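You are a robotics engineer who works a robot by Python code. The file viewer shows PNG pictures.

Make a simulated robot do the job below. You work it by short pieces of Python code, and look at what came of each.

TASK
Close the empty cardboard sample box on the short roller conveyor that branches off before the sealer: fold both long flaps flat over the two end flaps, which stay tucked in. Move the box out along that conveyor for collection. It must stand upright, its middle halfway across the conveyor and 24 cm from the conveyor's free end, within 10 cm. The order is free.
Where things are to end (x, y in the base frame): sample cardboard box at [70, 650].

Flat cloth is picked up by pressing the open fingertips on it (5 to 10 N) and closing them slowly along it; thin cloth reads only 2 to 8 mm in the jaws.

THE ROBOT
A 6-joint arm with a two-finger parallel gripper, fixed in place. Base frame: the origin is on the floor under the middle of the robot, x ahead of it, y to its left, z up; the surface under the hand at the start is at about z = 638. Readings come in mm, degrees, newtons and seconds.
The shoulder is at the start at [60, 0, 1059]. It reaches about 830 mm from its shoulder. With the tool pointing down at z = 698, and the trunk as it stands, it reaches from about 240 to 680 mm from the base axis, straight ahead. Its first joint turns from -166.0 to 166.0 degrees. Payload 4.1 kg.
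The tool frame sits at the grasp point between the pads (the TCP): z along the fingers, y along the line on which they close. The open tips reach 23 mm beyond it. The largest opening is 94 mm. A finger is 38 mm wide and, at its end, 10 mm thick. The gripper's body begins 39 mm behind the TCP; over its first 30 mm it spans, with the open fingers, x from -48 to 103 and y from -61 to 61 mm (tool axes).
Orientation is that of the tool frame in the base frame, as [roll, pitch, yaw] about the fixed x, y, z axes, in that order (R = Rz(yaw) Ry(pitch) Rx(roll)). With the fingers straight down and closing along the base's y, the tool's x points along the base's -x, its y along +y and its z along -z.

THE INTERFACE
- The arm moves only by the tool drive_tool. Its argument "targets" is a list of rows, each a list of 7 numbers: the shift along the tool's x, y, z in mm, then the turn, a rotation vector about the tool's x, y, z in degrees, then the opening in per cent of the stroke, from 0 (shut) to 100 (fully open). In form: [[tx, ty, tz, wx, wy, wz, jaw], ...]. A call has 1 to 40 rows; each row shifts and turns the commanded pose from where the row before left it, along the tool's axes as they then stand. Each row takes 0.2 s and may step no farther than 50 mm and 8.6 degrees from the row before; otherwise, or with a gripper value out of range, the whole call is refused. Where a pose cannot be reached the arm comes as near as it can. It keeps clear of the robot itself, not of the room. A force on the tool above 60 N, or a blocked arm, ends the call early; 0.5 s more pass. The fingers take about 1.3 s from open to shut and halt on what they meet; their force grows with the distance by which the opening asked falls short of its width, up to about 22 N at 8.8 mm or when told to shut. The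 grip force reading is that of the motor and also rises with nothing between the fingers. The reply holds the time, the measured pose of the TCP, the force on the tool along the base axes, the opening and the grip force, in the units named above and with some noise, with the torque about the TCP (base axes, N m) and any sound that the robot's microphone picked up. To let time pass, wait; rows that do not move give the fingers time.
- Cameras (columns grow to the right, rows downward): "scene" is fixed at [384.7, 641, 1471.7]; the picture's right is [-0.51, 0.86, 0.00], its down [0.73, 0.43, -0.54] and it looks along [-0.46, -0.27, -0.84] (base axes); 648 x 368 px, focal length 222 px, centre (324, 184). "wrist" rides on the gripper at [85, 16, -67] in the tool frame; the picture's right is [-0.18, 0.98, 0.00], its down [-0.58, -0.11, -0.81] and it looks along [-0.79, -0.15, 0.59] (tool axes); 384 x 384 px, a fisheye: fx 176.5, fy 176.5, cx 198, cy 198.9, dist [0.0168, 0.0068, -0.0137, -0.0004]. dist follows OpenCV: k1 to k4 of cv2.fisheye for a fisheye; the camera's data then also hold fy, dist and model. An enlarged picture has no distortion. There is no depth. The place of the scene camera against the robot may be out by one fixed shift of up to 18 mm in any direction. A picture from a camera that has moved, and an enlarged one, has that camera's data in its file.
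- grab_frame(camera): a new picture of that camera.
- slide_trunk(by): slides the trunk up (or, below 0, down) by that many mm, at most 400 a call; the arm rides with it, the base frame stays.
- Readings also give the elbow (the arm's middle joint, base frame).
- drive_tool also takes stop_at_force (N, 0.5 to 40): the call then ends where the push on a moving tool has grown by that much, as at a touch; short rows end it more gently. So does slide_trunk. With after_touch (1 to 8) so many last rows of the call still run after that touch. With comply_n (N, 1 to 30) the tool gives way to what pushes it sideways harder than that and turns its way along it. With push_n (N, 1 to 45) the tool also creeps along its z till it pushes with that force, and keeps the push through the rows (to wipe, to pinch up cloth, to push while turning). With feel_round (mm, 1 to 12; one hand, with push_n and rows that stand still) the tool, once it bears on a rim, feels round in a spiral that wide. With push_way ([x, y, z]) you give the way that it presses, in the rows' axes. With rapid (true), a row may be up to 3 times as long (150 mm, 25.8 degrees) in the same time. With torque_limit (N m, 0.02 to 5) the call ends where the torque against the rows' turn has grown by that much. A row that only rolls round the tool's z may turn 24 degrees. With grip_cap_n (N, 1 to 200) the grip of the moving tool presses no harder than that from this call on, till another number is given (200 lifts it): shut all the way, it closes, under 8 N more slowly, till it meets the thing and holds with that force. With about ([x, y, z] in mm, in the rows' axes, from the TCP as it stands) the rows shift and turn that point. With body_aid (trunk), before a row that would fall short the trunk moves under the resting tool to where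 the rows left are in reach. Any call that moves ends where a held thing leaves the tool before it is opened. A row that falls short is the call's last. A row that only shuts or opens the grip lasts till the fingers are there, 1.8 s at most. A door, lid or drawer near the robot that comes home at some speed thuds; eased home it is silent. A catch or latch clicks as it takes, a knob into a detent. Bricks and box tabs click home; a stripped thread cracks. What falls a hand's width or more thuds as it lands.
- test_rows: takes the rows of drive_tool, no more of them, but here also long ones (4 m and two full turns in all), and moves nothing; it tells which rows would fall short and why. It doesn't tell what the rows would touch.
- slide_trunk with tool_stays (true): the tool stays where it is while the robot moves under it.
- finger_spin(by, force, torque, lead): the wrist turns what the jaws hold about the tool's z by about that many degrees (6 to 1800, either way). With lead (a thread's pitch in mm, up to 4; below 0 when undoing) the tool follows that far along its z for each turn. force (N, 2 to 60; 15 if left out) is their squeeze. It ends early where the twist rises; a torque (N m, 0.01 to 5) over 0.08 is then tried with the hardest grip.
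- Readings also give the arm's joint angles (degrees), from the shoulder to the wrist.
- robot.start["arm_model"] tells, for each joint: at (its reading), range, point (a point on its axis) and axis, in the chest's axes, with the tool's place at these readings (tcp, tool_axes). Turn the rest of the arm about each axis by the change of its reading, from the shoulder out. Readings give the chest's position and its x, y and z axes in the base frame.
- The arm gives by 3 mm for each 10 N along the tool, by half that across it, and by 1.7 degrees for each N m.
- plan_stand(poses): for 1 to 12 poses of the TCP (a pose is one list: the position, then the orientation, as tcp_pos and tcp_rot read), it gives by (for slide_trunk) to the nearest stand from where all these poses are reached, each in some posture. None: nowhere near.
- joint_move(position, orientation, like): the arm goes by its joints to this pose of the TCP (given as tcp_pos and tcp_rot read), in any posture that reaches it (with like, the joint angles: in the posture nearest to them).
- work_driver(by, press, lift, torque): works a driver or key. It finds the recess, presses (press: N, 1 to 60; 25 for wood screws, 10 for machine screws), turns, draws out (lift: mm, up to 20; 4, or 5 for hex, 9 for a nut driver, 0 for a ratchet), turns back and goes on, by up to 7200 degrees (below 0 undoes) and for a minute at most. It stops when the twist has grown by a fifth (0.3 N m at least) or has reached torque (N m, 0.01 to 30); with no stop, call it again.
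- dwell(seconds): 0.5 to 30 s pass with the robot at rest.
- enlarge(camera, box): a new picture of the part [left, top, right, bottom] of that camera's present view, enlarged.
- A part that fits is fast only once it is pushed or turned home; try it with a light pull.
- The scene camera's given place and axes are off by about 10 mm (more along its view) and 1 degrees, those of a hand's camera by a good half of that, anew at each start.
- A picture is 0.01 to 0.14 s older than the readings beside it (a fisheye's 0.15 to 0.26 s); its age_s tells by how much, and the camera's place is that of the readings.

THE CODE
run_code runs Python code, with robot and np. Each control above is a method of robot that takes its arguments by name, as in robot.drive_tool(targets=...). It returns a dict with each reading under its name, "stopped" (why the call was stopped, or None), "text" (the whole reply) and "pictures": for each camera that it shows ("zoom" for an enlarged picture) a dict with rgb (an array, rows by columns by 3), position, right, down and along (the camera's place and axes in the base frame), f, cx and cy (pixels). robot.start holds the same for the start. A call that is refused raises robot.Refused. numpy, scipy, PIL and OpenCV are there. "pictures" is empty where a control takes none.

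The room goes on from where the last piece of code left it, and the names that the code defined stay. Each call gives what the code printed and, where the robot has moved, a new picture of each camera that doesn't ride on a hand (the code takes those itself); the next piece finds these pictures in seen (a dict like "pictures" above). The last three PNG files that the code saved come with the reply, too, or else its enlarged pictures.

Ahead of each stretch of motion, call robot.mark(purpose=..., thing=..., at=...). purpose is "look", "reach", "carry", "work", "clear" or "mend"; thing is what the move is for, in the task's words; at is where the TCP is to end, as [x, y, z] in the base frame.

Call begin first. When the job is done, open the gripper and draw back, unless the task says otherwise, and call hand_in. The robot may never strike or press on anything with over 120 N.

Request:
begin()

```text
The code runs in /workdir/runs/start0.
t: 0.0
tcp_pos: [-116.9, 583.0, 1105.8]
tcp_rot: [180.0, 0.1, -179.9]
ft_force: [-0.2, -0.1, 0.0]
wrist_torque: [-0.02, 0.04, 0.03]
grip_width: 94.1
grasp_force: 0.1
joint angles: [-106.9, 57.1, 0.0, 24.6, 0.0, 98.4, 106.9]
elbow: [-22.3, 270.7, 1201.5]
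trunk travel left (down, up): [-489.0, 101.0]
chest position: [-0.2, 0.7, 1059.5]
chest axes: [[1.0, -0.0002, 0.0001], [0.0002, 1.0, -0.0002], [-0.0001, 0.0002, 1.0]]
at 0 s; pictures: scene
```

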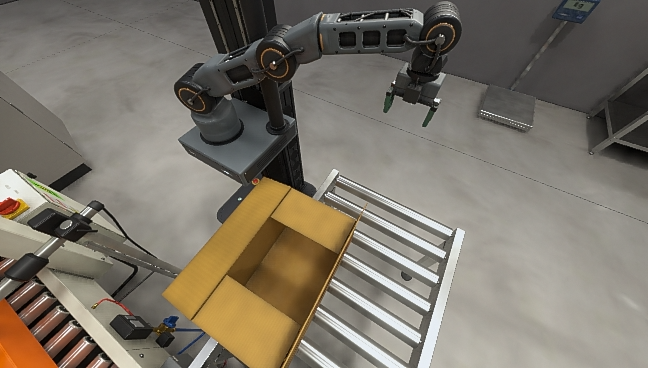

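```python
import json
print({k:v for k,v in robot.start.items() if k not in ('pictures',)})
p=robot.start['pictures']['scene']
print({k:v for k,v in p.items() if k!='rgb'})
from PIL import Image
w=robot.grab_frame(camera='wrist')
print(w['text'])
pw=w['pictures']['wrist']
print({k:v for k,v in pw.items() if k!='rgb'})
Image.fromarray(pw['rgb']).resize((1152,1152),Image.LANCZOS).save('w0.png')
z=robot.enlarge(camera='scene',box=[140,150,480,368])
pz=z['pictures']['zoom']
print({k:v for k,v in pz.items() if k!='rgb'}, pz['rgb'].shape)
Image.fromarray(pz['rgb']).save('z0.png')
```

```text
{'stopped': None, 'text': 't: 0.0\ntcp_pos: [-116.9, 583.0, 1105.8]\ntcp_rot: [180.0, 0.1, -179.9]\nft_force: [-0.2, -0.1, 0.0]\nwrist_torque: [-0.02, 0.04, 0.03]\ngrip_width: 94.1\ngrasp_force: 0.1\njoint angles: [-106.9, 57.1, 0.0, 24.6, 0.0, 98.4, 106.9]\nelbow: [-22.3, 270.7, 1201.5]\ntrunk travel left (down, up): [-489.0, 101.0]\nchest position: [-0.2, 0.7, 1059.5]\nchest axes: [[1.0, -0.0002, 0.0001], [0.0002, 1.0, -0.0002], [-0.0001, 0.0002, 1.0]]', 't': 0.0, 'tcp_pos': [-116.9, 583.0, 1105.8], 'tcp_rot': [180.0, 0.1, -179.9], 'ft_force': [-0.2, -0.1, 0.0], 'wrist_torque': [-0.02, 0.04, 0.03], 'grip_width': 94.1, 'grasp_force': 0.1, 'joint angles': [-106.9, 57.1, 0.0, 24.6, 0.0, 98.4, 106.9], 'elbow': [-22.3, 270.7, 1201.5], 'trunk travel left (down, up)': [-489.0, 101.0], 'chest position': [-0.2, 0.7, 1059.5], 'chest axes': [[1.0, -0.0002, 0.0001], [0.0002, 1.0, -0.0002], [-0.0001, 0.0002, 1.0]], 'arm_model': {'at': [-106.92, 57.07, 0.0, 24.57, 0.0, 98.35, 106.93], 'range': [[-164.0, 164.0], [-84.0, 118.0], [0.0, 0.0], [2.0, 147.0], [-164.0, 164.0], [-115.0, 115.0], [-172.0, 172.0]], 'point': [[60.1, -0.2, -160.8], [60.1, -0.2, 0.1], [37.2, 75.0, 51.0], [-21.9, 269.3, 139.4], [-51.4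, 366.2, 191.0], [-117.4, 583.0, 224.3], [-117.4, 583.0, 154.3]], 'axis': [[-0.0001, 0.0002, -1.0], [-0.9567, -0.2911, 0.0], [0.0, 0.0, 0.0], [-0.9567, -0.2911, 0.0], [-0.288, 0.9465, 0.1456], [-0.9567, -0.2911, -0.0001], [0.0, 0.0003, -1.0]], 'slides': [False, False, False, False, False, False, False], 'tcp': [-117.4, 583.1, 47.3], 'tool_axes': [[-1.0, 0.0002, 0.0], [0.0002, 1.0, 0.0003], [0.0, 0.0003, -1.0]]}}
{'position': array([ 384.7,  641. , 1471.7]), 'right': array([-0.5082,  0.8612,  0.    ]), 'down': array([ 0.7265,  0.4287, -0.537 ]), 'along': array([-0.4624, -0.2729, -0.8436]), 'f': 222.3, 'cx': 324.0, 'cy': 184.0, 'age_s': 0.092}
taken
{'position': array([-202.6,  599.7, 1173.5]), 'right': array([ 0.1844,  0.9828, -0.0012]), 'down': array([ 0.5805, -0.1079,  0.8071]), 'along': array([ 0.7931, -0.1495, -0.5905]), 'f': 176.5, 'cx': 198.0, 'cy': 198.9, 'fy': 176.5, 'dist': array([ 0.0168,  0.0068, -0.0137, -0.0004]), 'model': 'fisheye', 'age_s': 0.225}
{'position': array([ 384.7,  641. , 1471.7]), 'right': array([-0.5082,  0.8612,  0.    ]), 'down': array([ 0.7265,  0.4287, -0.537 ]), 'along': array([-0.4624, -0.2729, -0.8436]), 'f': 375.3, 'cx': 347.6, 'cy': 57.4, 'age_s': 0.092} (368, 648, 3)
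at 0 s; pictures: w0.png, z0.png
```

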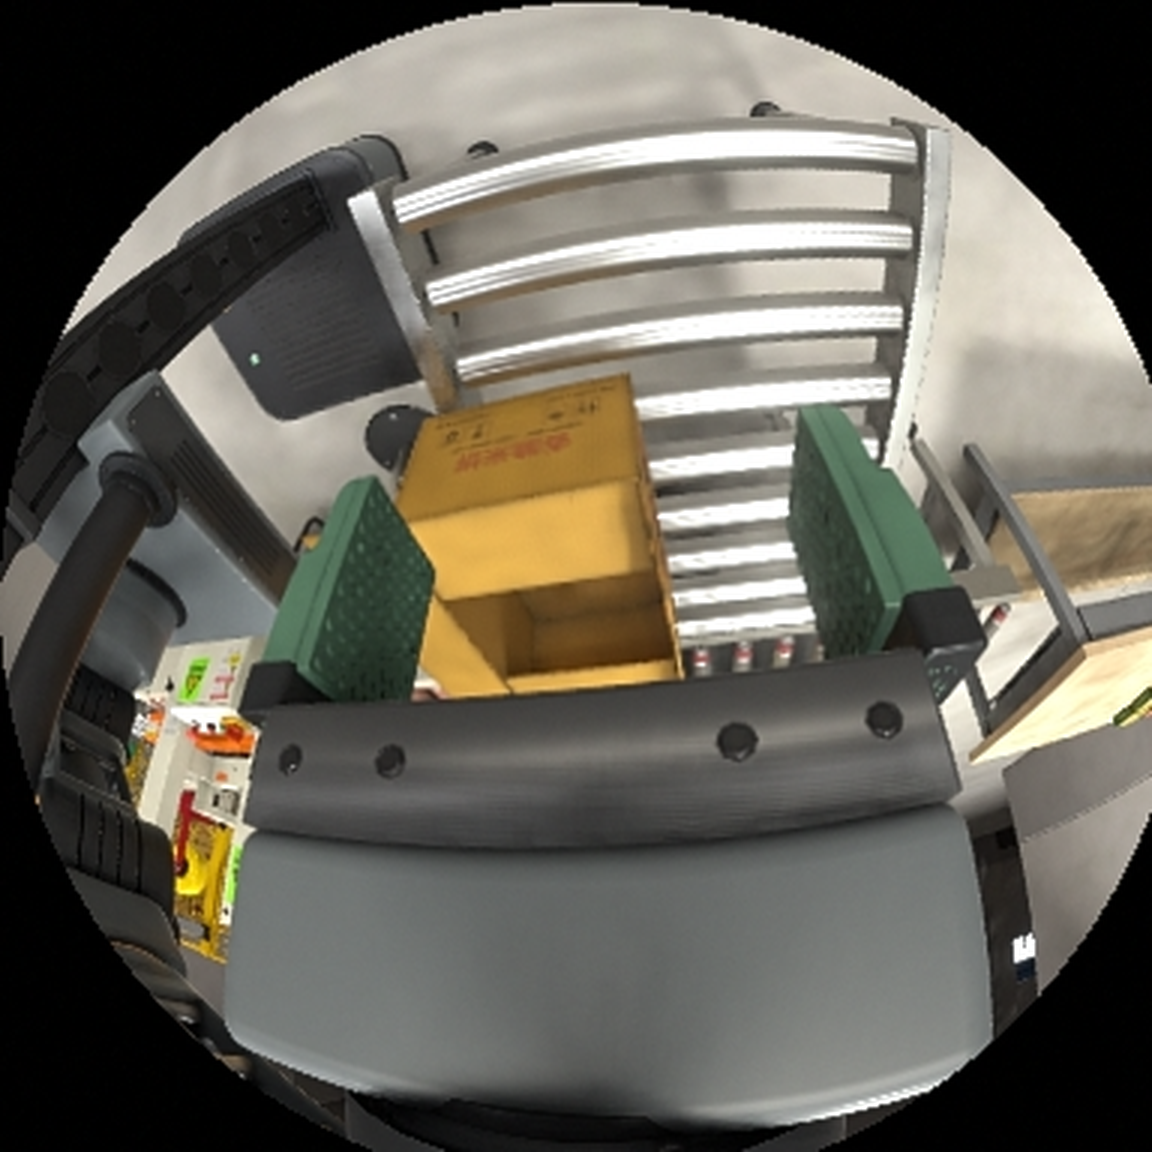

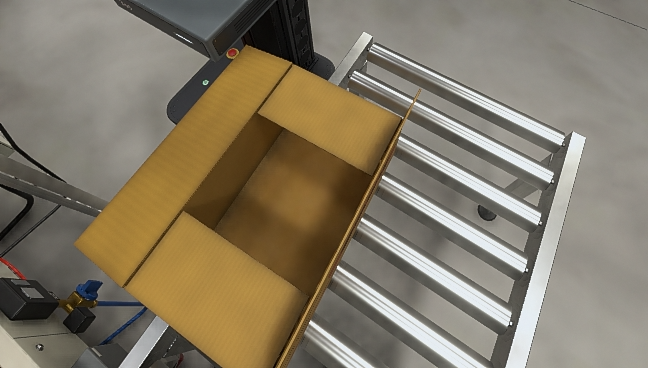

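```python
import cv2
from scipy.spatial.transform import Rotation as Rot
def meta(p): return {k:v for k,v in p.items() if k!='rgb'}
def zoom(cam,box,name,scale=2):
    z=robot.enlarge(camera=cam,box=box)['pictures']['zoom']
    im=Image.fromarray(z['rgb']); im=im.resize((im.width*scale,im.height*scale),Image.LANCZOS); im.save(name)
    z=dict(z); z['f']*=scale; z['cx']=(z['cx']+0.5)*scale-0.5; z['cy']=(z['cy']+0.5)*scale-0.5; z['rgb']=np.array(im)
    print(name,meta(z),z['rgb'].shape)
    return z
zA=zoom('scene',[150,165,390,300],'zA.png')
zB=zoom('scene',[150,240,380,368],'zB.png')
zC=zoom('wrist',[110,100,250,240],'zC.png',3)
```

```text
zA.png {'position': array([ 384.7,  641. , 1471.7]), 'right': array([-0.5082,  0.8612,  0.    ]), 'down': array([ 0.7265,  0.4287, -0.537 ]), 'along': array([-0.4624, -0.2729, -0.8436]), 'f': 1200.6, 'cx': 940.1, 'cy': 106.5, 'age_s': 0.092} (736, 1296, 3)
zB.png {'position': array([ 384.7,  641. , 1471.7]), 'right': array([-0.5082,  0.8612,  0.    ]), 'down': array([ 0.7265,  0.4287, -0.537 ]), 'along': array([-0.4624, -0.2729, -0.8436]), 'f': 1252.8, 'cx': 980.9, 'cy': -300.3, 'age_s': 0.092} (736, 1296, 3)
zC.png {'position': array([-202.6,  599.7, 1173.5]), 'right': array([ 0.1844,  0.9828, -0.0012]), 'down': array([ 0.5805, -0.1079,  0.8071]), 'along': array([ 0.7931, -0.1495, -0.5905]), 'f': 1213.1999999999998, 'cx': 741.7, 'cy': 836.5, 'age_s': 0.225} (1152, 1152, 3)
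at 0 s; pictures: zA.png, zB.png, zC.png
```

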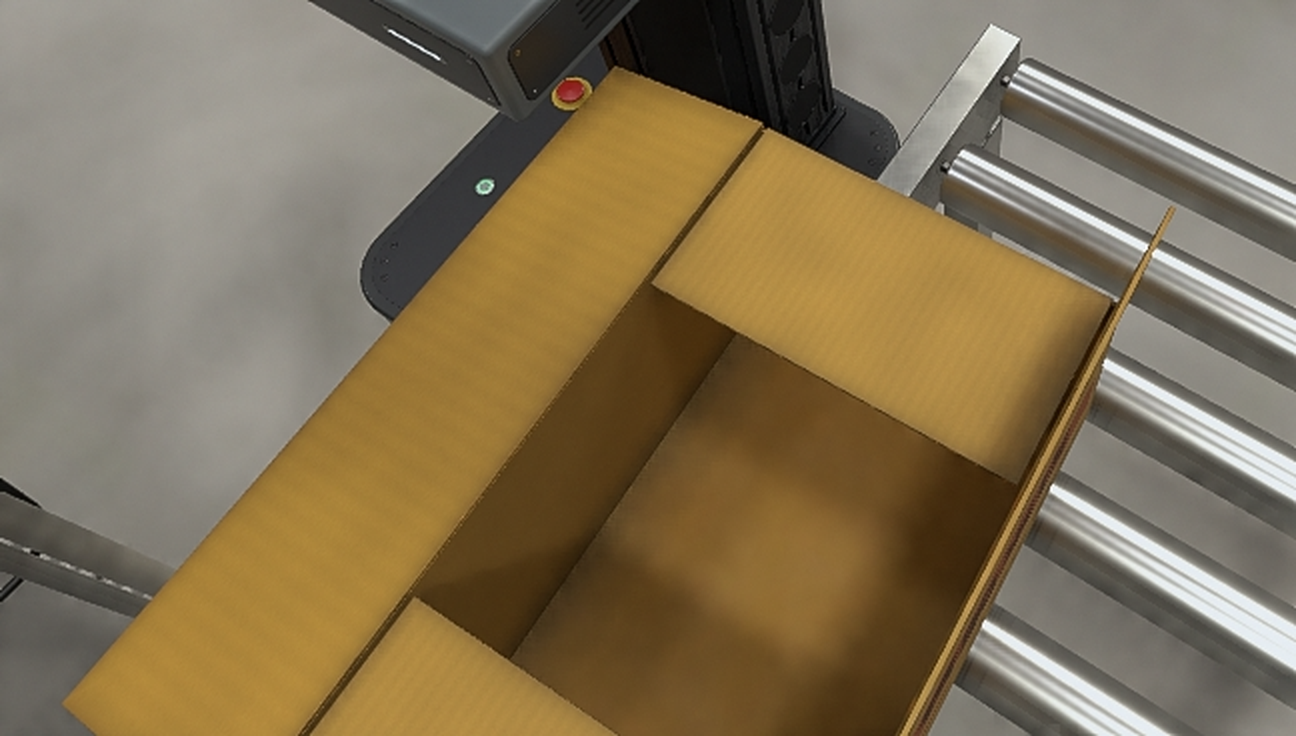

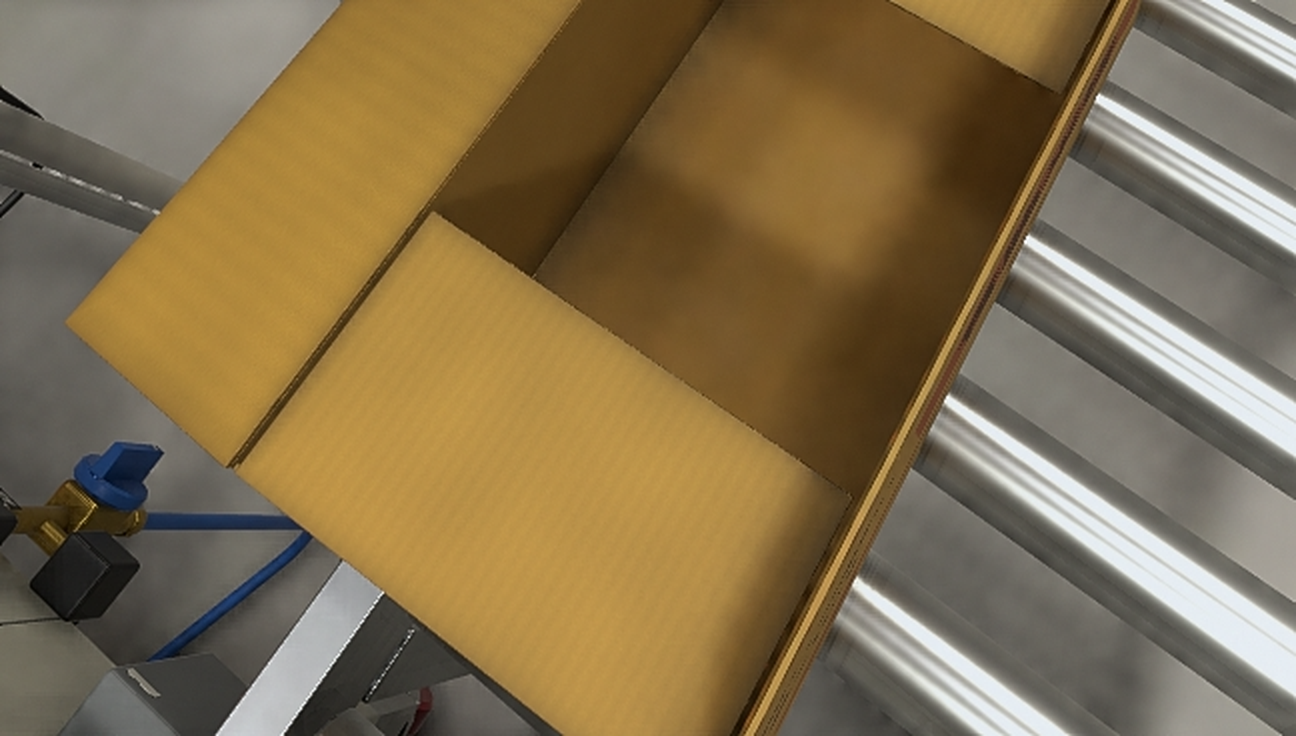

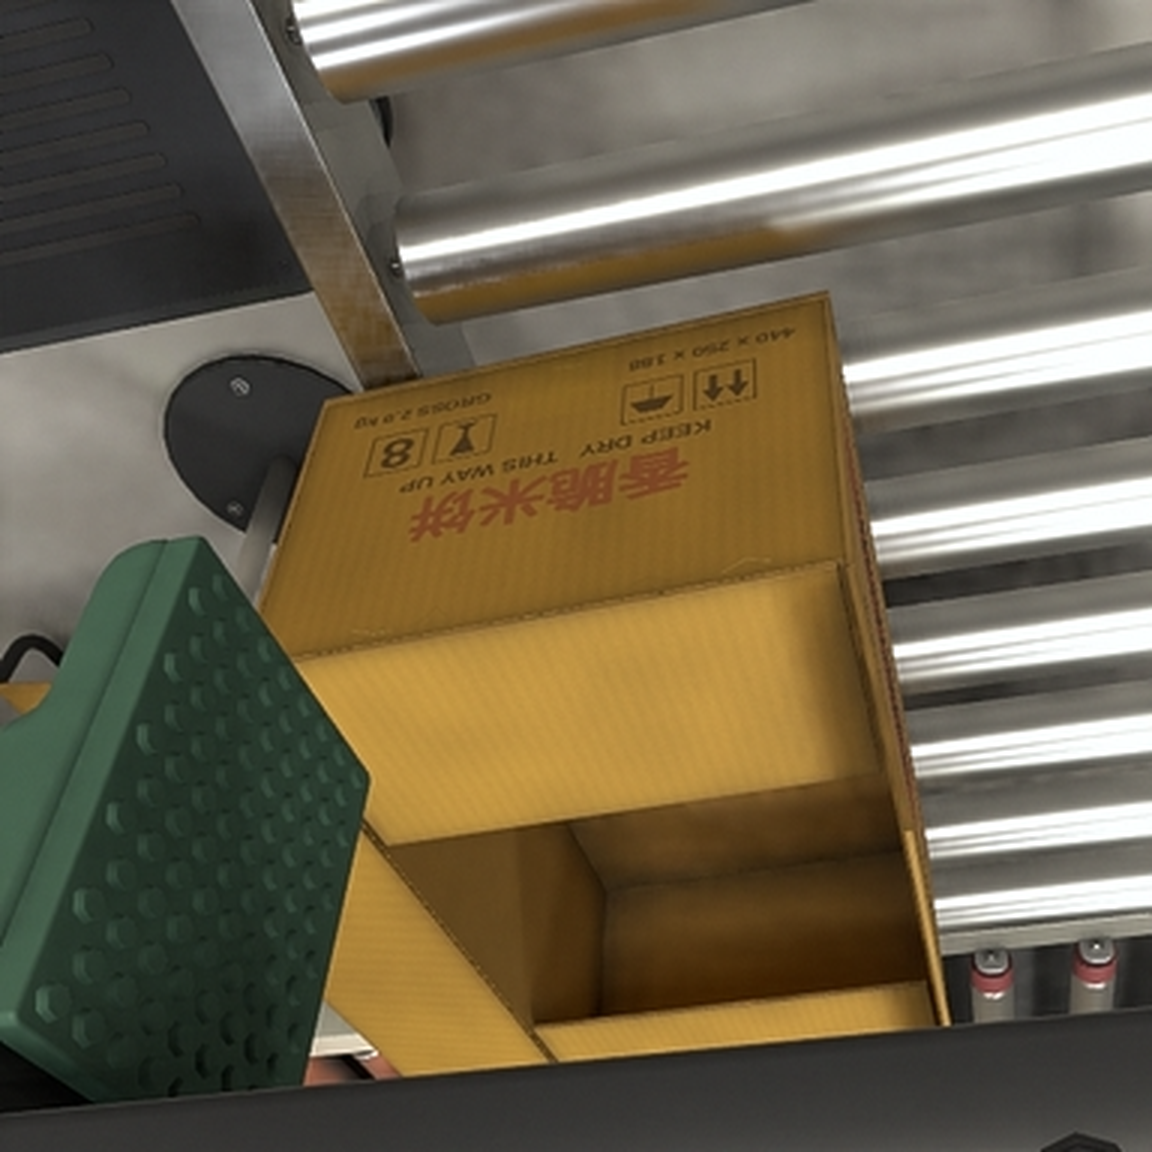

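```python
np.set_printoptions(precision=1,suppress=True)
def ray(p,u,v):
    x=(u-p['cx'])/p['f']; y=(v-p['cy'])/p.get('fy',p['f'])
    if p.get('model')=='fisheye':
        td=np.hypot(x,y); k=p['dist']; t=td
        for _ in range(20):
            t=td/(1+k[0]*t**2+k[1]*t**4+k[2]*t**6+k[3]*t**8)
        d=np.array([x/td*np.sin(t),y/td*np.sin(t),np.cos(t)])
    else: d=np.array([x,y,1.])
    D=d[0]*np.array(p['right'])+d[1]*np.array(p['down'])+d[2]*np.array(p['along'])
    return np.array(p['position'],float),D/np.linalg.norm(D)
def atz(p,u,v,z):
    o,d=ray(p,u,v); return o+d*(z-o[2])/d[2]
def tri(*rs):
    A=np.zeros((3,3));b=np.zeros(3)
    for o,d in rs:
        M=np.eye(3)-np.outer(d,d);A+=M;b+=M@o
    X=np.linalg.solve(A,b)
    return X,[round(float(np.linalg.norm(np.cross(X-o,d))),1) for o,d in rs]
def proj(p,X):
    v=np.array(X,float)-p['position']; c=np.array([v@p['right'],v@p['down'],v@p['along']])
    if p.get('model')=='fisheye':
        r=np.hypot(c[0],c[1]); t=np.arctan2(r,c[2]);k=p['dist']; td=t*(1+k[0]*t**2+k[1]*t**4+k[2]*t**6+k[3]*t**8)
        return np.array([p['cx']+p['f']*td*c[0]/r,p['cy']+p['fy']*td*c[1]/r])
    return np.array([p['cx']+p['f']*c[0]/c[2],p['cy']+p['f']*c[1]/c[2]])
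print('top corner -x,+y',tri(ray(zA,1112,301),ray(zC,838,562)))
print('endflap inner corner +y',tri(ray(zA,1017,484),ray(zC,880,772)))
print('endflap inner corner -y',tri(ray(zA,652,284),ray(zC,388,846)))
print('far endflap inner corner -y',tri(ray(zA,415,597),ray(zC,535,1025)))
print('far endflap inner corner +y',tri(ray(zB,850,495),ray(zC,925,982)))
print('+y flap tip',tri(ray(zA,1172,207),ray(zC,908,832)))
for z in (826,):
  for n,(P,u,v) in dict(a=(zA,765,127),b=(zA,1112,301),c=(zB,233,467),d=(zA,652,284),e=(zA,415,597),f=(zB,850,495),g=(zC,838,562),h=(zC,295,660)).items(): print(n,atz(P,u,v,z))
print('bottom',atz(zC,828,292,638),atz(zC,326,399,638))
ps=robot.start['pictures']['scene']
for n,uv in dict(c1=(333,169),c2=(465,231),c3=(429,367),c4=(190,367)).items(): print(n,atz(ps,*uv,638))
for n,uv in dict(c1=(350/3,198/3),c2=(950/3,130/3),c3=(900/3,470/3)).items(): print(n,atz(pw,*uv,638))
```

```text
top corner -x,+y (array([ 97.1, 582.3, 830.6]), [3.5, 3.5])
endflap inner corner +y (array([216.8, 585.7, 834. ]), [3.0, 3.0])
endflap inner corner -y (array([223.9, 352.1, 837.9]), [2.9, 2.9])
far endflap inner corner -y (array([418.7, 356.4, 834.4]), [0.1, 0.1])
far endflap inner corner +y (array([412.7, 591. , 832.2]), [1.0, 1.0])
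+y flap tip (array([ 95.1, 597.2, 956.8]), [2.8, 2.8])
a [100.1 344.8 826. ]
b [ 95.  585.4 826. ]
c [542.2 352.2 826. ]
d [221.7 349.9 826. ]
e [419.1 352.8 826. ]
f [413.  591.5 826. ]
g [101.4 578.5 826. ]
h [112.1 356.2 826. ]
bottom [104.1 582.2 638. ] [113.8 327.8 638. ]
c1 [-164.6  365.3  638. ]
c2 [-165.  958.  638.]
c3 [317.  956.7 638. ]
c4 [671.3 356.3 638. ]
c1 [-169.6  352.3  638. ]
c2 [-173.6  944.9  638. ]
c3 [295.8 949.2 638. ]
at 0 s; pictures: none, as the robot has not moved
```

```python
def on_circle(p,u,v,yh,zh,R):
    o,d=ray(p,u,v)
    a=d[1]**2+d[2]**2; b=2*((o[1]-yh)*d[1]+(o[2]-zh)*d[2]); c=(o[1]-yh)**2+(o[2]-zh)**2-R*R
    out=[]
    for s in (-1,1):
        t=(-b+s*np.sqrt(b*b-4*a*c))/(2*a); X=o+t*d; out.append((X,np.degrees(np.arctan2(X[1]-yh,X[2]-zh))))
    return out
print(atz(zA,765,127,832),atz(zB,233,467,832))
print(on_circle(zA,617,67,347,832,125))
print(on_circle(zA,65,705,354,832,125))
print(on_circle(zB,67,323,354,832,125))
# helpers for motion
def Rm(rpy): return Rot.from_euler('xyz',rpy,degrees=True)
state={'p':np.array(robot.start['tcp_pos'],float),'R':Rm(robot.start['tcp_rot'])}
def rows_from(poses,p0=None,R0=None):
    p=state['p'].copy() if p0 is None else np.array(p0,float); R=state['R'] if R0 is None else R0
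    rows=[]
    for (q,Q,j) in poses:
        t=R.inv().apply(np.array(q,float)-p); w=(R.inv()*Q).as_rotvec(degrees=True)
        rows.append([*map(float,t),*map(float,w),float(j)]); p=np.array(q,float);R=Q
    return rows
Rdown=Rm([180,0,180])
print(Rdown.as_matrix())
for P in ([320,585,1000],[320,585,945],[320,575,945],[300,575,945],[320,450,855]):
    print(P,robot.test_rows(targets=rows_from([(P,Rdown,100)]))['text'])
```

```text
[102.7 347.6 832. ] [540.7 354.9 832. ]
[(array([165.1, 315.1, 952.9]), np.float64(-14.775024747311912)), (array([103.9, 224.3, 808.2]), np.float64(-100.95928615936913))]
[(array([511. , 319.9, 952.3]), np.float64(-15.816395539558284)), (array([545.9, 231.2, 808.7]), np.float64(-100.74186971332395))]
[(array([510.9, 319.2, 952.1]), np.float64(-16.157615071238535)), (array([545.5, 231. , 809.6]), np.float64(-100.30673289172374))]
[[-1.  0.  0.]
 [ 0.  1.  0.]
 [ 0.  0. -1.]]
[320, 585, 1000] every row is in reach
[320, 585, 945] every row is in reach
[320, 575, 945] every row is in reach
[300, 575, 945] every row is in reach
[320, 450, 855] every row is in reach
at 0 s; pictures: scene
```

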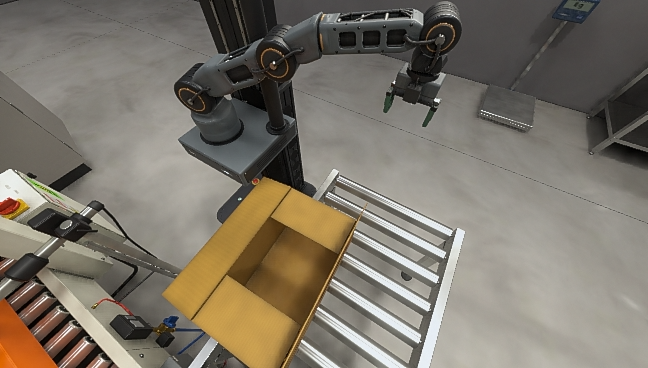

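```python
zD=zoom('scene',[300,150,500,290],'zD.png')
zE=zoom('wrist',[100,20,340,200],'zE.png',3)
zF=zoom('scene',[370,60,470,135],'zF.png')
```

```text
zD.png {'position': array([ 384.7,  641. , 1471.7]), 'right': array([-0.5,  0.9,  0. ]), 'down': array([ 0.7,  0.4, -0.5]), 'along': array([-0.5, -0.3, -0.8]), 'f': 1168.8, 'cx': 248.9, 'cy': 179.3, 'age_s': 0.092} (736, 1296, 3)
zE.png {'position': array([-202.6,  599.7, 1173.5]), 'right': array([ 0.2,  1. , -0. ]), 'down': array([ 0.6, -0.1,  0.8]), 'along': array([ 0.8, -0.1, -0.6]), 'f': 268.5, 'cx': 576.4000000000001, 'cy': 576.4000000000001, 'age_s': 0.225} (1152, 1152, 3)
zF.png {'position': array([ 384.7,  641. , 1471.7]), 'right': array([-0.5,  0.9,  0. ]), 'down': array([ 0.7,  0.4, -0.5]), 'along': array([-0.5, -0.3, -0.8]), 'f': 2181.8, 'cx': -293.5, 'cy': 1217.3, 'age_s': 0.092} (736, 1296, 3)
at 0 s; pictures: zD.png, zE.png, zF.png
```

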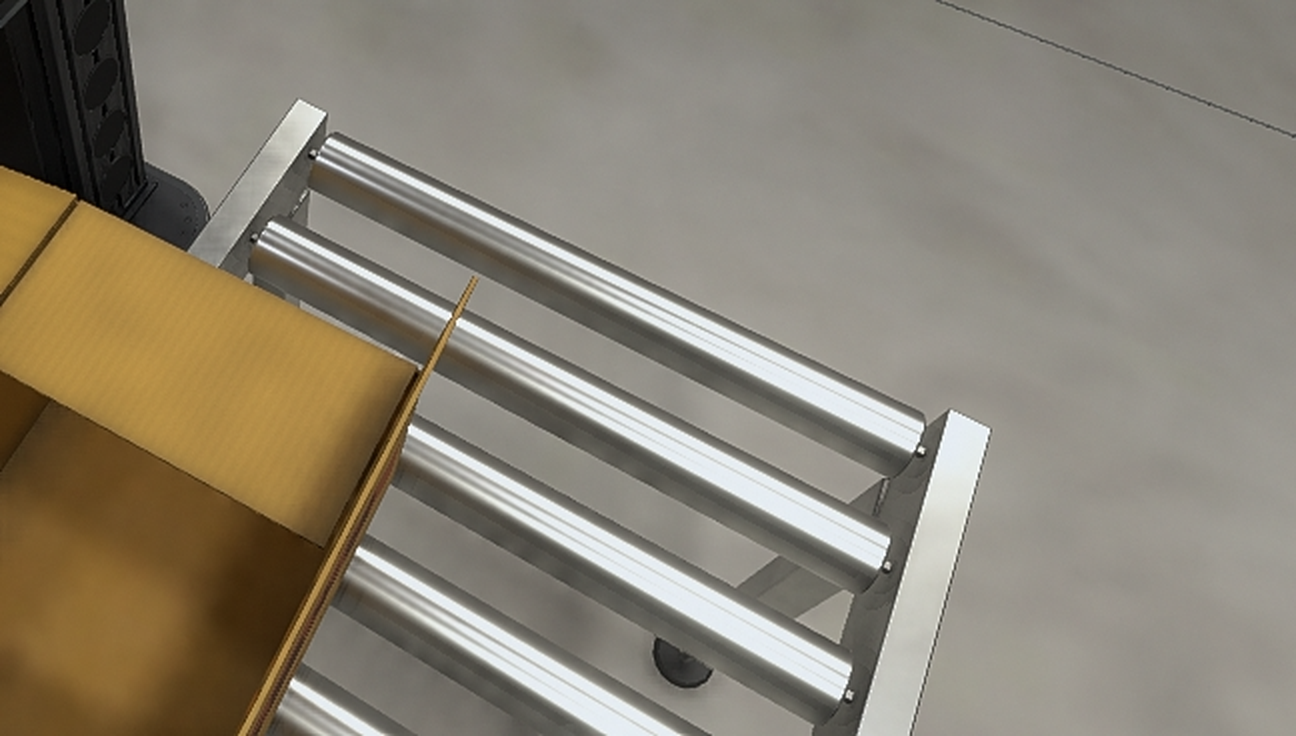

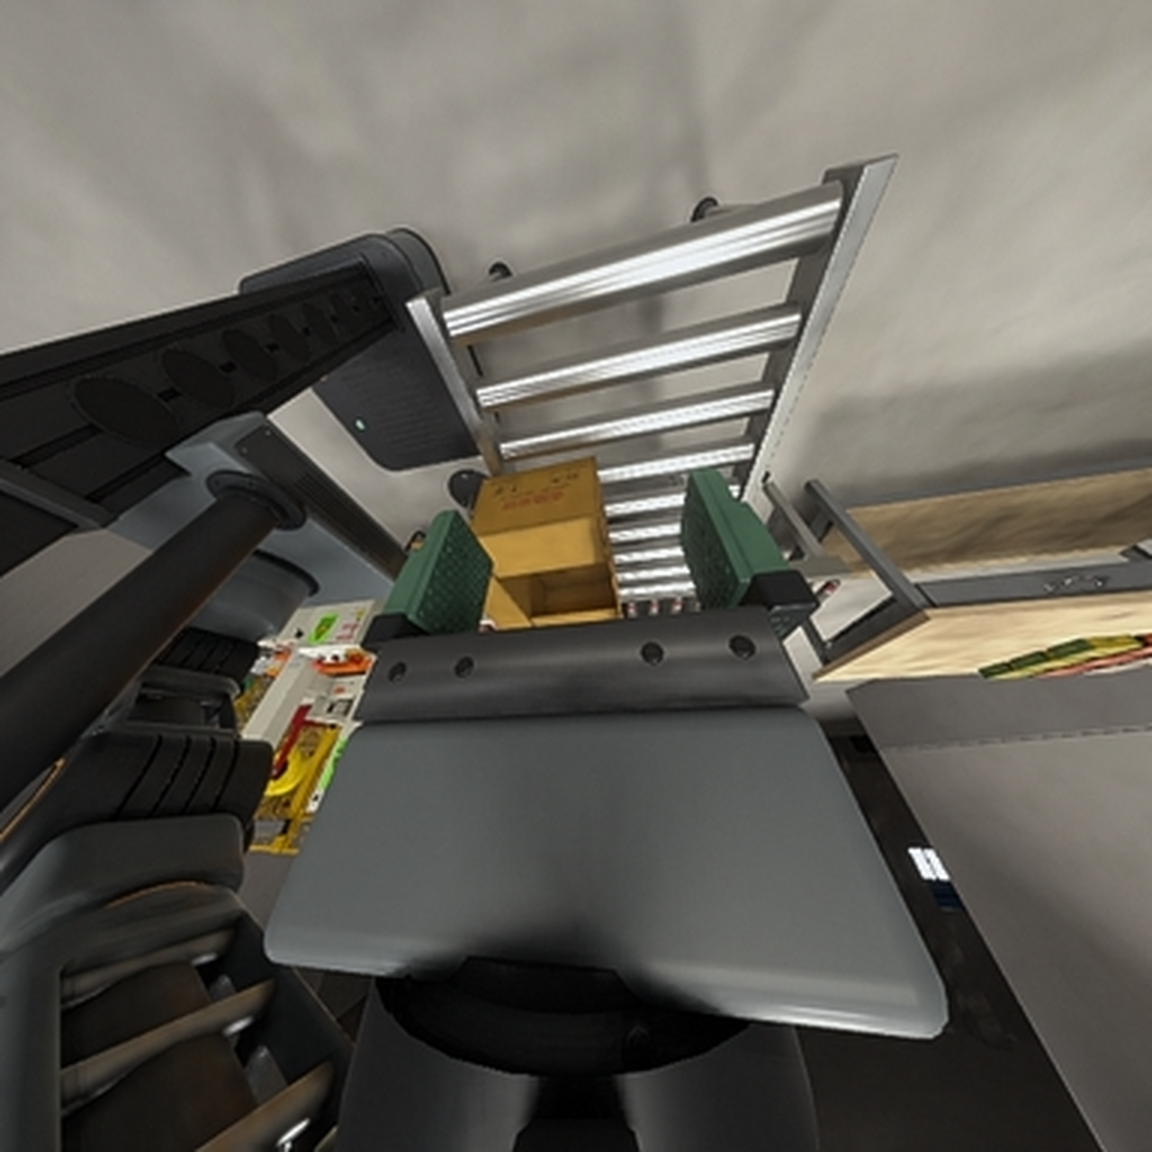

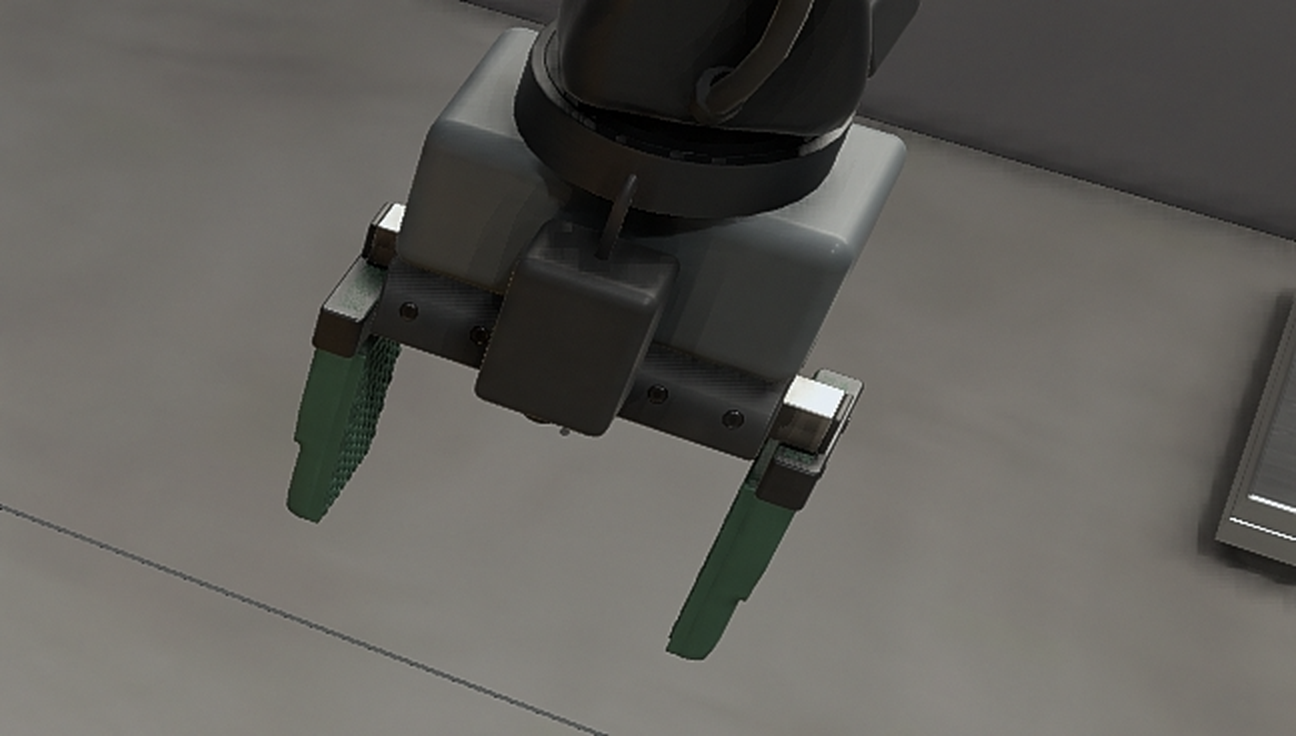

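```python
np.set_printoptions(precision=2,suppress=True)
def box_edges(cx,cy,yaw,aN,aF,z0=640,H=190,L=440,W=246,Fl=123):
    c,s=np.cos(np.radians(yaw)),np.sin(np.radians(yaw))
    T=lambda x,y,z: np.array([cx+c*x-s*y,cy+s*x+c*y,z0+z])
    E=[]
    for z in (0,H):
        q=[T(-L/2,-W/2,z),T(L/2,-W/2,z),T(L/2,W/2,z),T(-L/2,W/2,z)]
        E+=[(q[i],q[(i+1)%4]) for i in range(4)]
    for x in(-L/2,L/2):
        for y in (-W/2,W/2): E.append((T(x,y,0),T(x,y,H)))
    for sg,a in ((-1,aN),(1,aF)):  # a: outward from vertical
        y=sg*(W/2+Fl*np.sin(np.radians(a))); z=H+Fl*np.cos(np.radians(a))
        E+=[(T(-L/2,sg*W/2,H),T(-L/2,y,z)),(T(-L/2,y,z),T(L/2,y,z)),(T(L/2,y,z),T(L/2,sg*W/2,H))]
    return E
def overlay(p,E,name,sc=2):
    im=cv2.resize(p['rgb'],None,fx=sc,fy=sc,interpolation=cv2.INTER_CUBIC)
    for a,b in E:
        pts=np.array([(proj(p,a+(b-a)*t)+0.5)*sc-0.5 for t in np.linspace(0,1,20)])
        cv2.polylines(im,[np.round(pts).astype(np.int32)],False,(0,255,255),1,cv2.LINE_AA)
    Image.fromarray(im).save(name)
E=box_edges(320,469,1.0,100,5)
overlay(pw,E,'o1.png',3)
overlay(ps,E,'o2.png',2)
zG=zoom('scene',[0,150,280,368],'zG.png')
print('disc',atz(zC,265,440,10), 'pole',atz(zC,280,465,10))
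```

```text
zG.png {'position': array([ 384.7,  641. , 1471.7]), 'right': array([-0.51,  0.86,  0.  ]), 'down': array([ 0.73,  0.43, -0.54]), 'along': array([-0.46, -0.27, -0.84]), 'f': 750.6, 'cx': 1094.3, 'cy': 115.3, 'age_s': 0.092} (736, 1296, 3)
disc [520.9  -82.21  10.  ] pole [555.06 -81.95  10.  ]
at 0 s; pictures: o1.png, o2.png, zG.png
```

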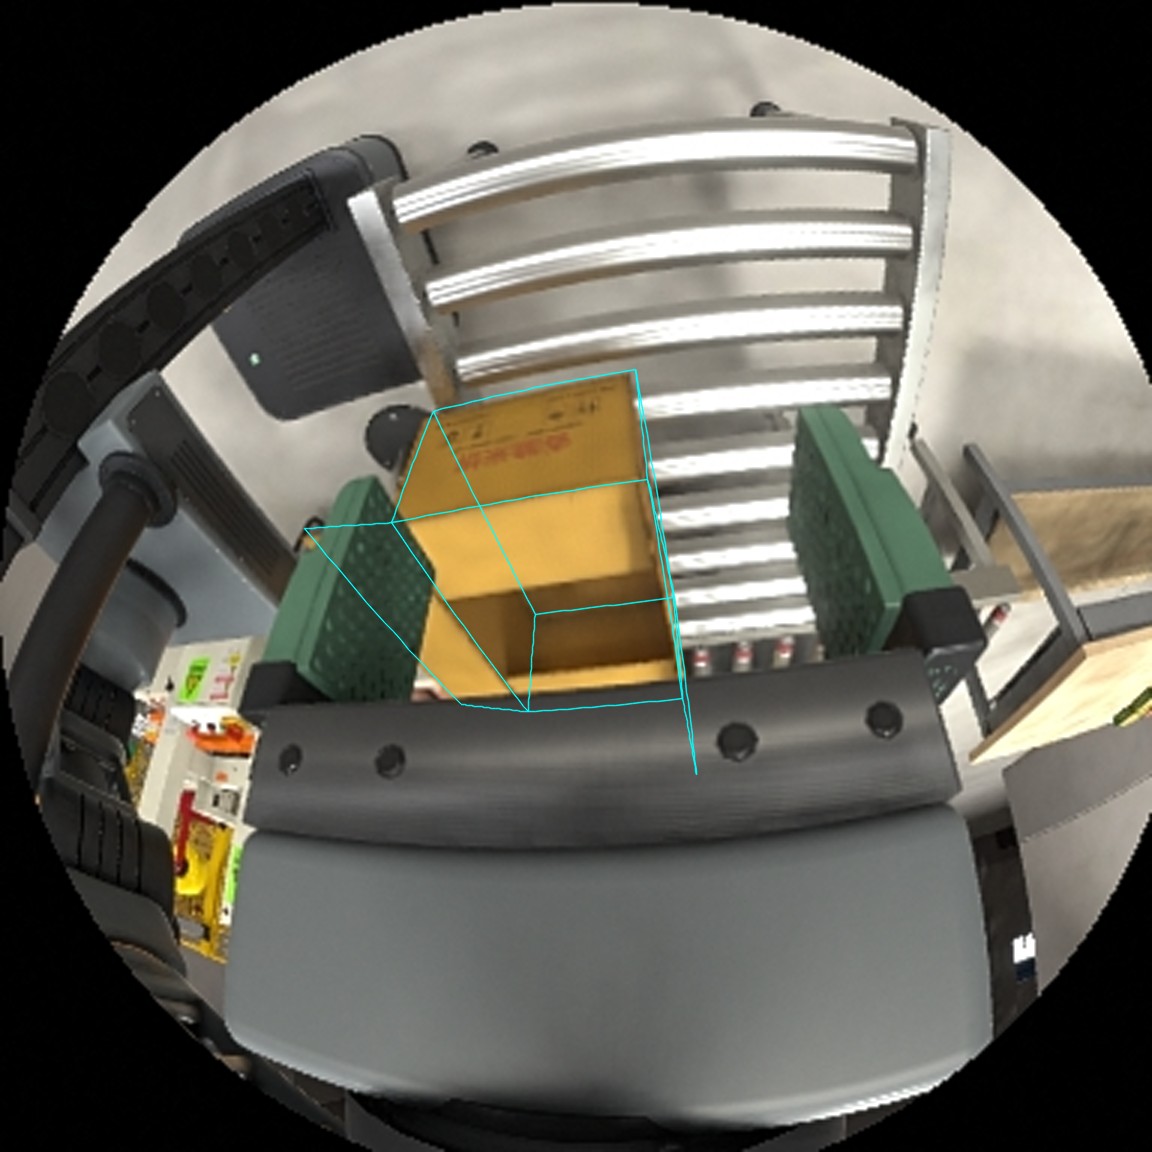

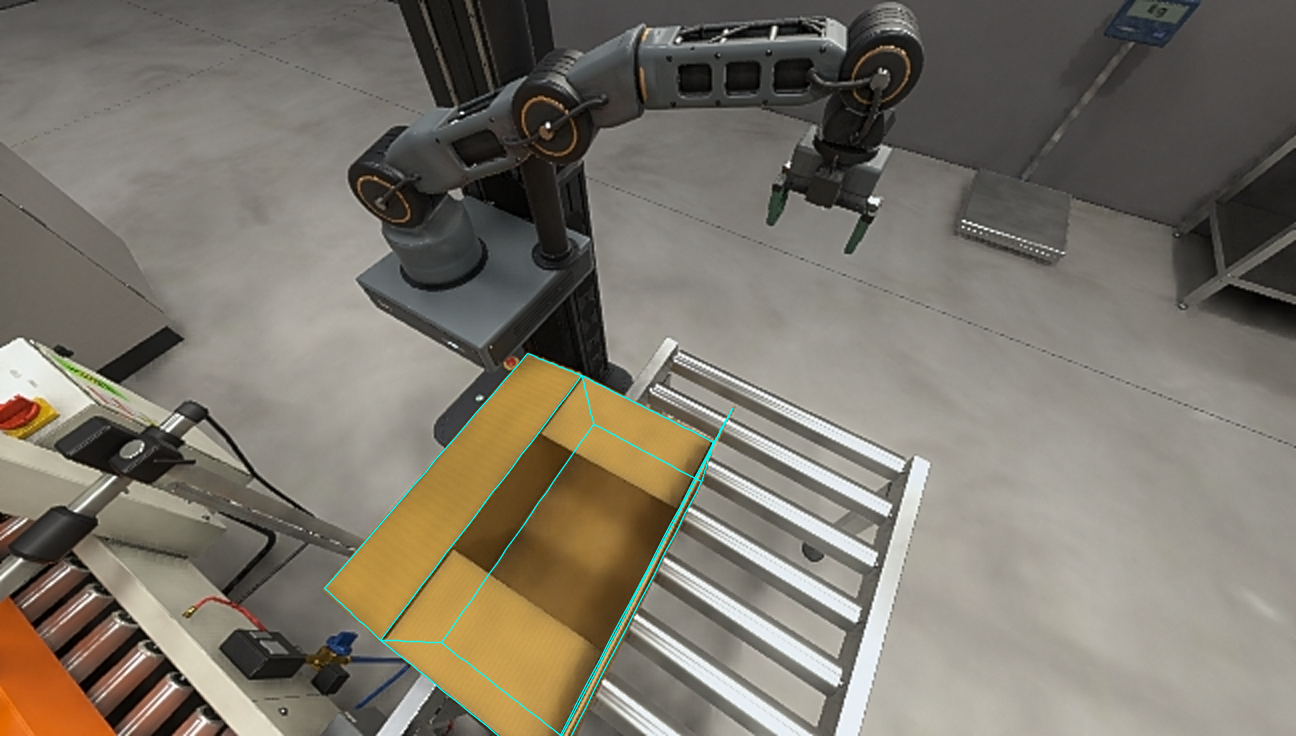

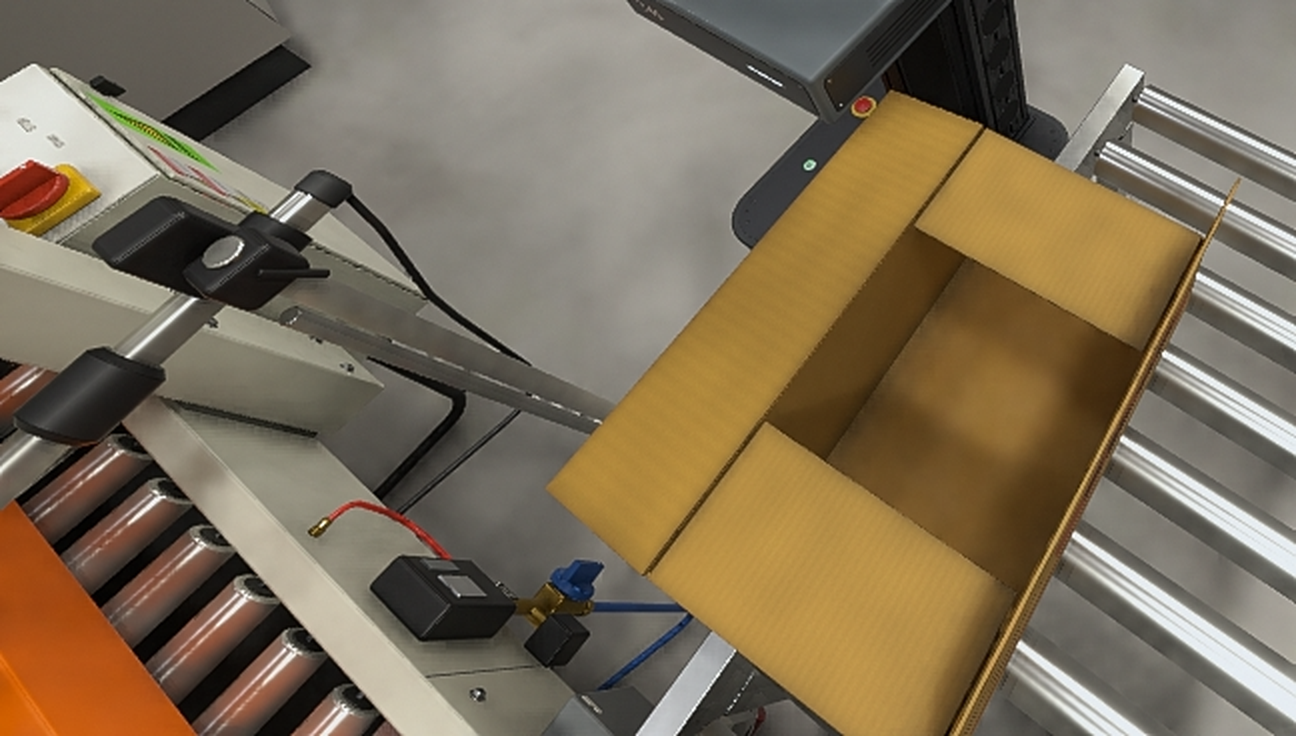

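```python
from scipy.interpolate import CubicSpline
def ease(n):
    t=np.linspace(0,1,n+1)[1:]; return 0.5-0.5*np.cos(np.pi*t)
def bez(pts,t):
    pts=[np.array(q,float) for q in pts]
    while len(pts)>1: pts=[a+(b-a)*t for a,b in zip(pts[:-1],pts[1:])]
    return pts[0]
def slerp(A,B,t): return A*Rot.from_rotvec((A.inv()*B).as_rotvec()*t)
def check(rows):
    a=np.array(rows); return len(rows),np.linalg.norm(a[:,:3],axis=1).max().round(1),np.linalg.norm(a[:,3:6],axis=1).max().round(1)
def go(poses,**kw):
    rows=rows_from(poses); print('rows',check(rows))
    r=robot.drive_tool(targets=rows,**kw); print(r['text'])
    if r['stopped']:
        state['p']=np.array(r['tcp_pos'],float); state['R']=Rm(r['tcp_rot'])
    else:
        state['p']=np.array(poses[-1][0],float); state['R']=poses[-1][1]
    print('cmd',state['p'],'err',np.array(r['tcp_pos'])-state['p'])
    return r
def wpic(name,sc=3):
    p=robot.grab_frame(camera='wrist')['pictures']['wrist']
    Image.fromarray(p['rgb']).resize((384*sc,384*sc),Image.LANCZOS).save(name); return p
R1=Rm([180,0,181])
p0=state['p'].copy(); R0=state['R']
goal=[318,580,948]
poses=[(bez([p0,[100,583,1090],[300,580,1030],goal],t),slerp(R0,R1,t),100) for t in ease(18)]
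print(robot.test_rows(targets=rows_from(poses))['text'],check(rows_from(poses)))
robot.mark(purpose='reach',thing='far long flap of the sample box',at=goal)
r=go(poses)
pw1=wpic('w1.png')
overlay(pw1,E,'o1.png',3)
```

```text
every row is in reach (18, np.float64(47.3), np.float64(0.1))
rows (18, np.float64(47.3), np.float64(0.1))
t: 4.0
tcp_pos: [316.8, 580.1, 947.6]
tcp_rot: [-180.0, -0.3, -179.0]
ft_force: [0.4, -0.2, 0.4]
wrist_torque: [0.02, 0.0, 0.0]
grip_width: 94.1
grasp_force: 0.0
joint angles: [-66.0, 64.6, 0.0, 37.6, 0.2, 78.0, 65.0]
elbow: [182.6, 272.2, 1160.6]
joints allow a turn about the tool's z of: [100.0, -230.0]
trunk travel left (down, up): [-489.0, 101.0]
chest position: [-0.1, 0.8, 1059.5]
chest axes: [[1.0, 0.0, 0.0], [0.0, 1.0, -0.0003], [0.0, 0.0003, 1.0]]
cmd [318. 580. 948.] err [-1.2  0.1 -0.4]
at 4 s; pictures: scene, w1.png, o1.png
```

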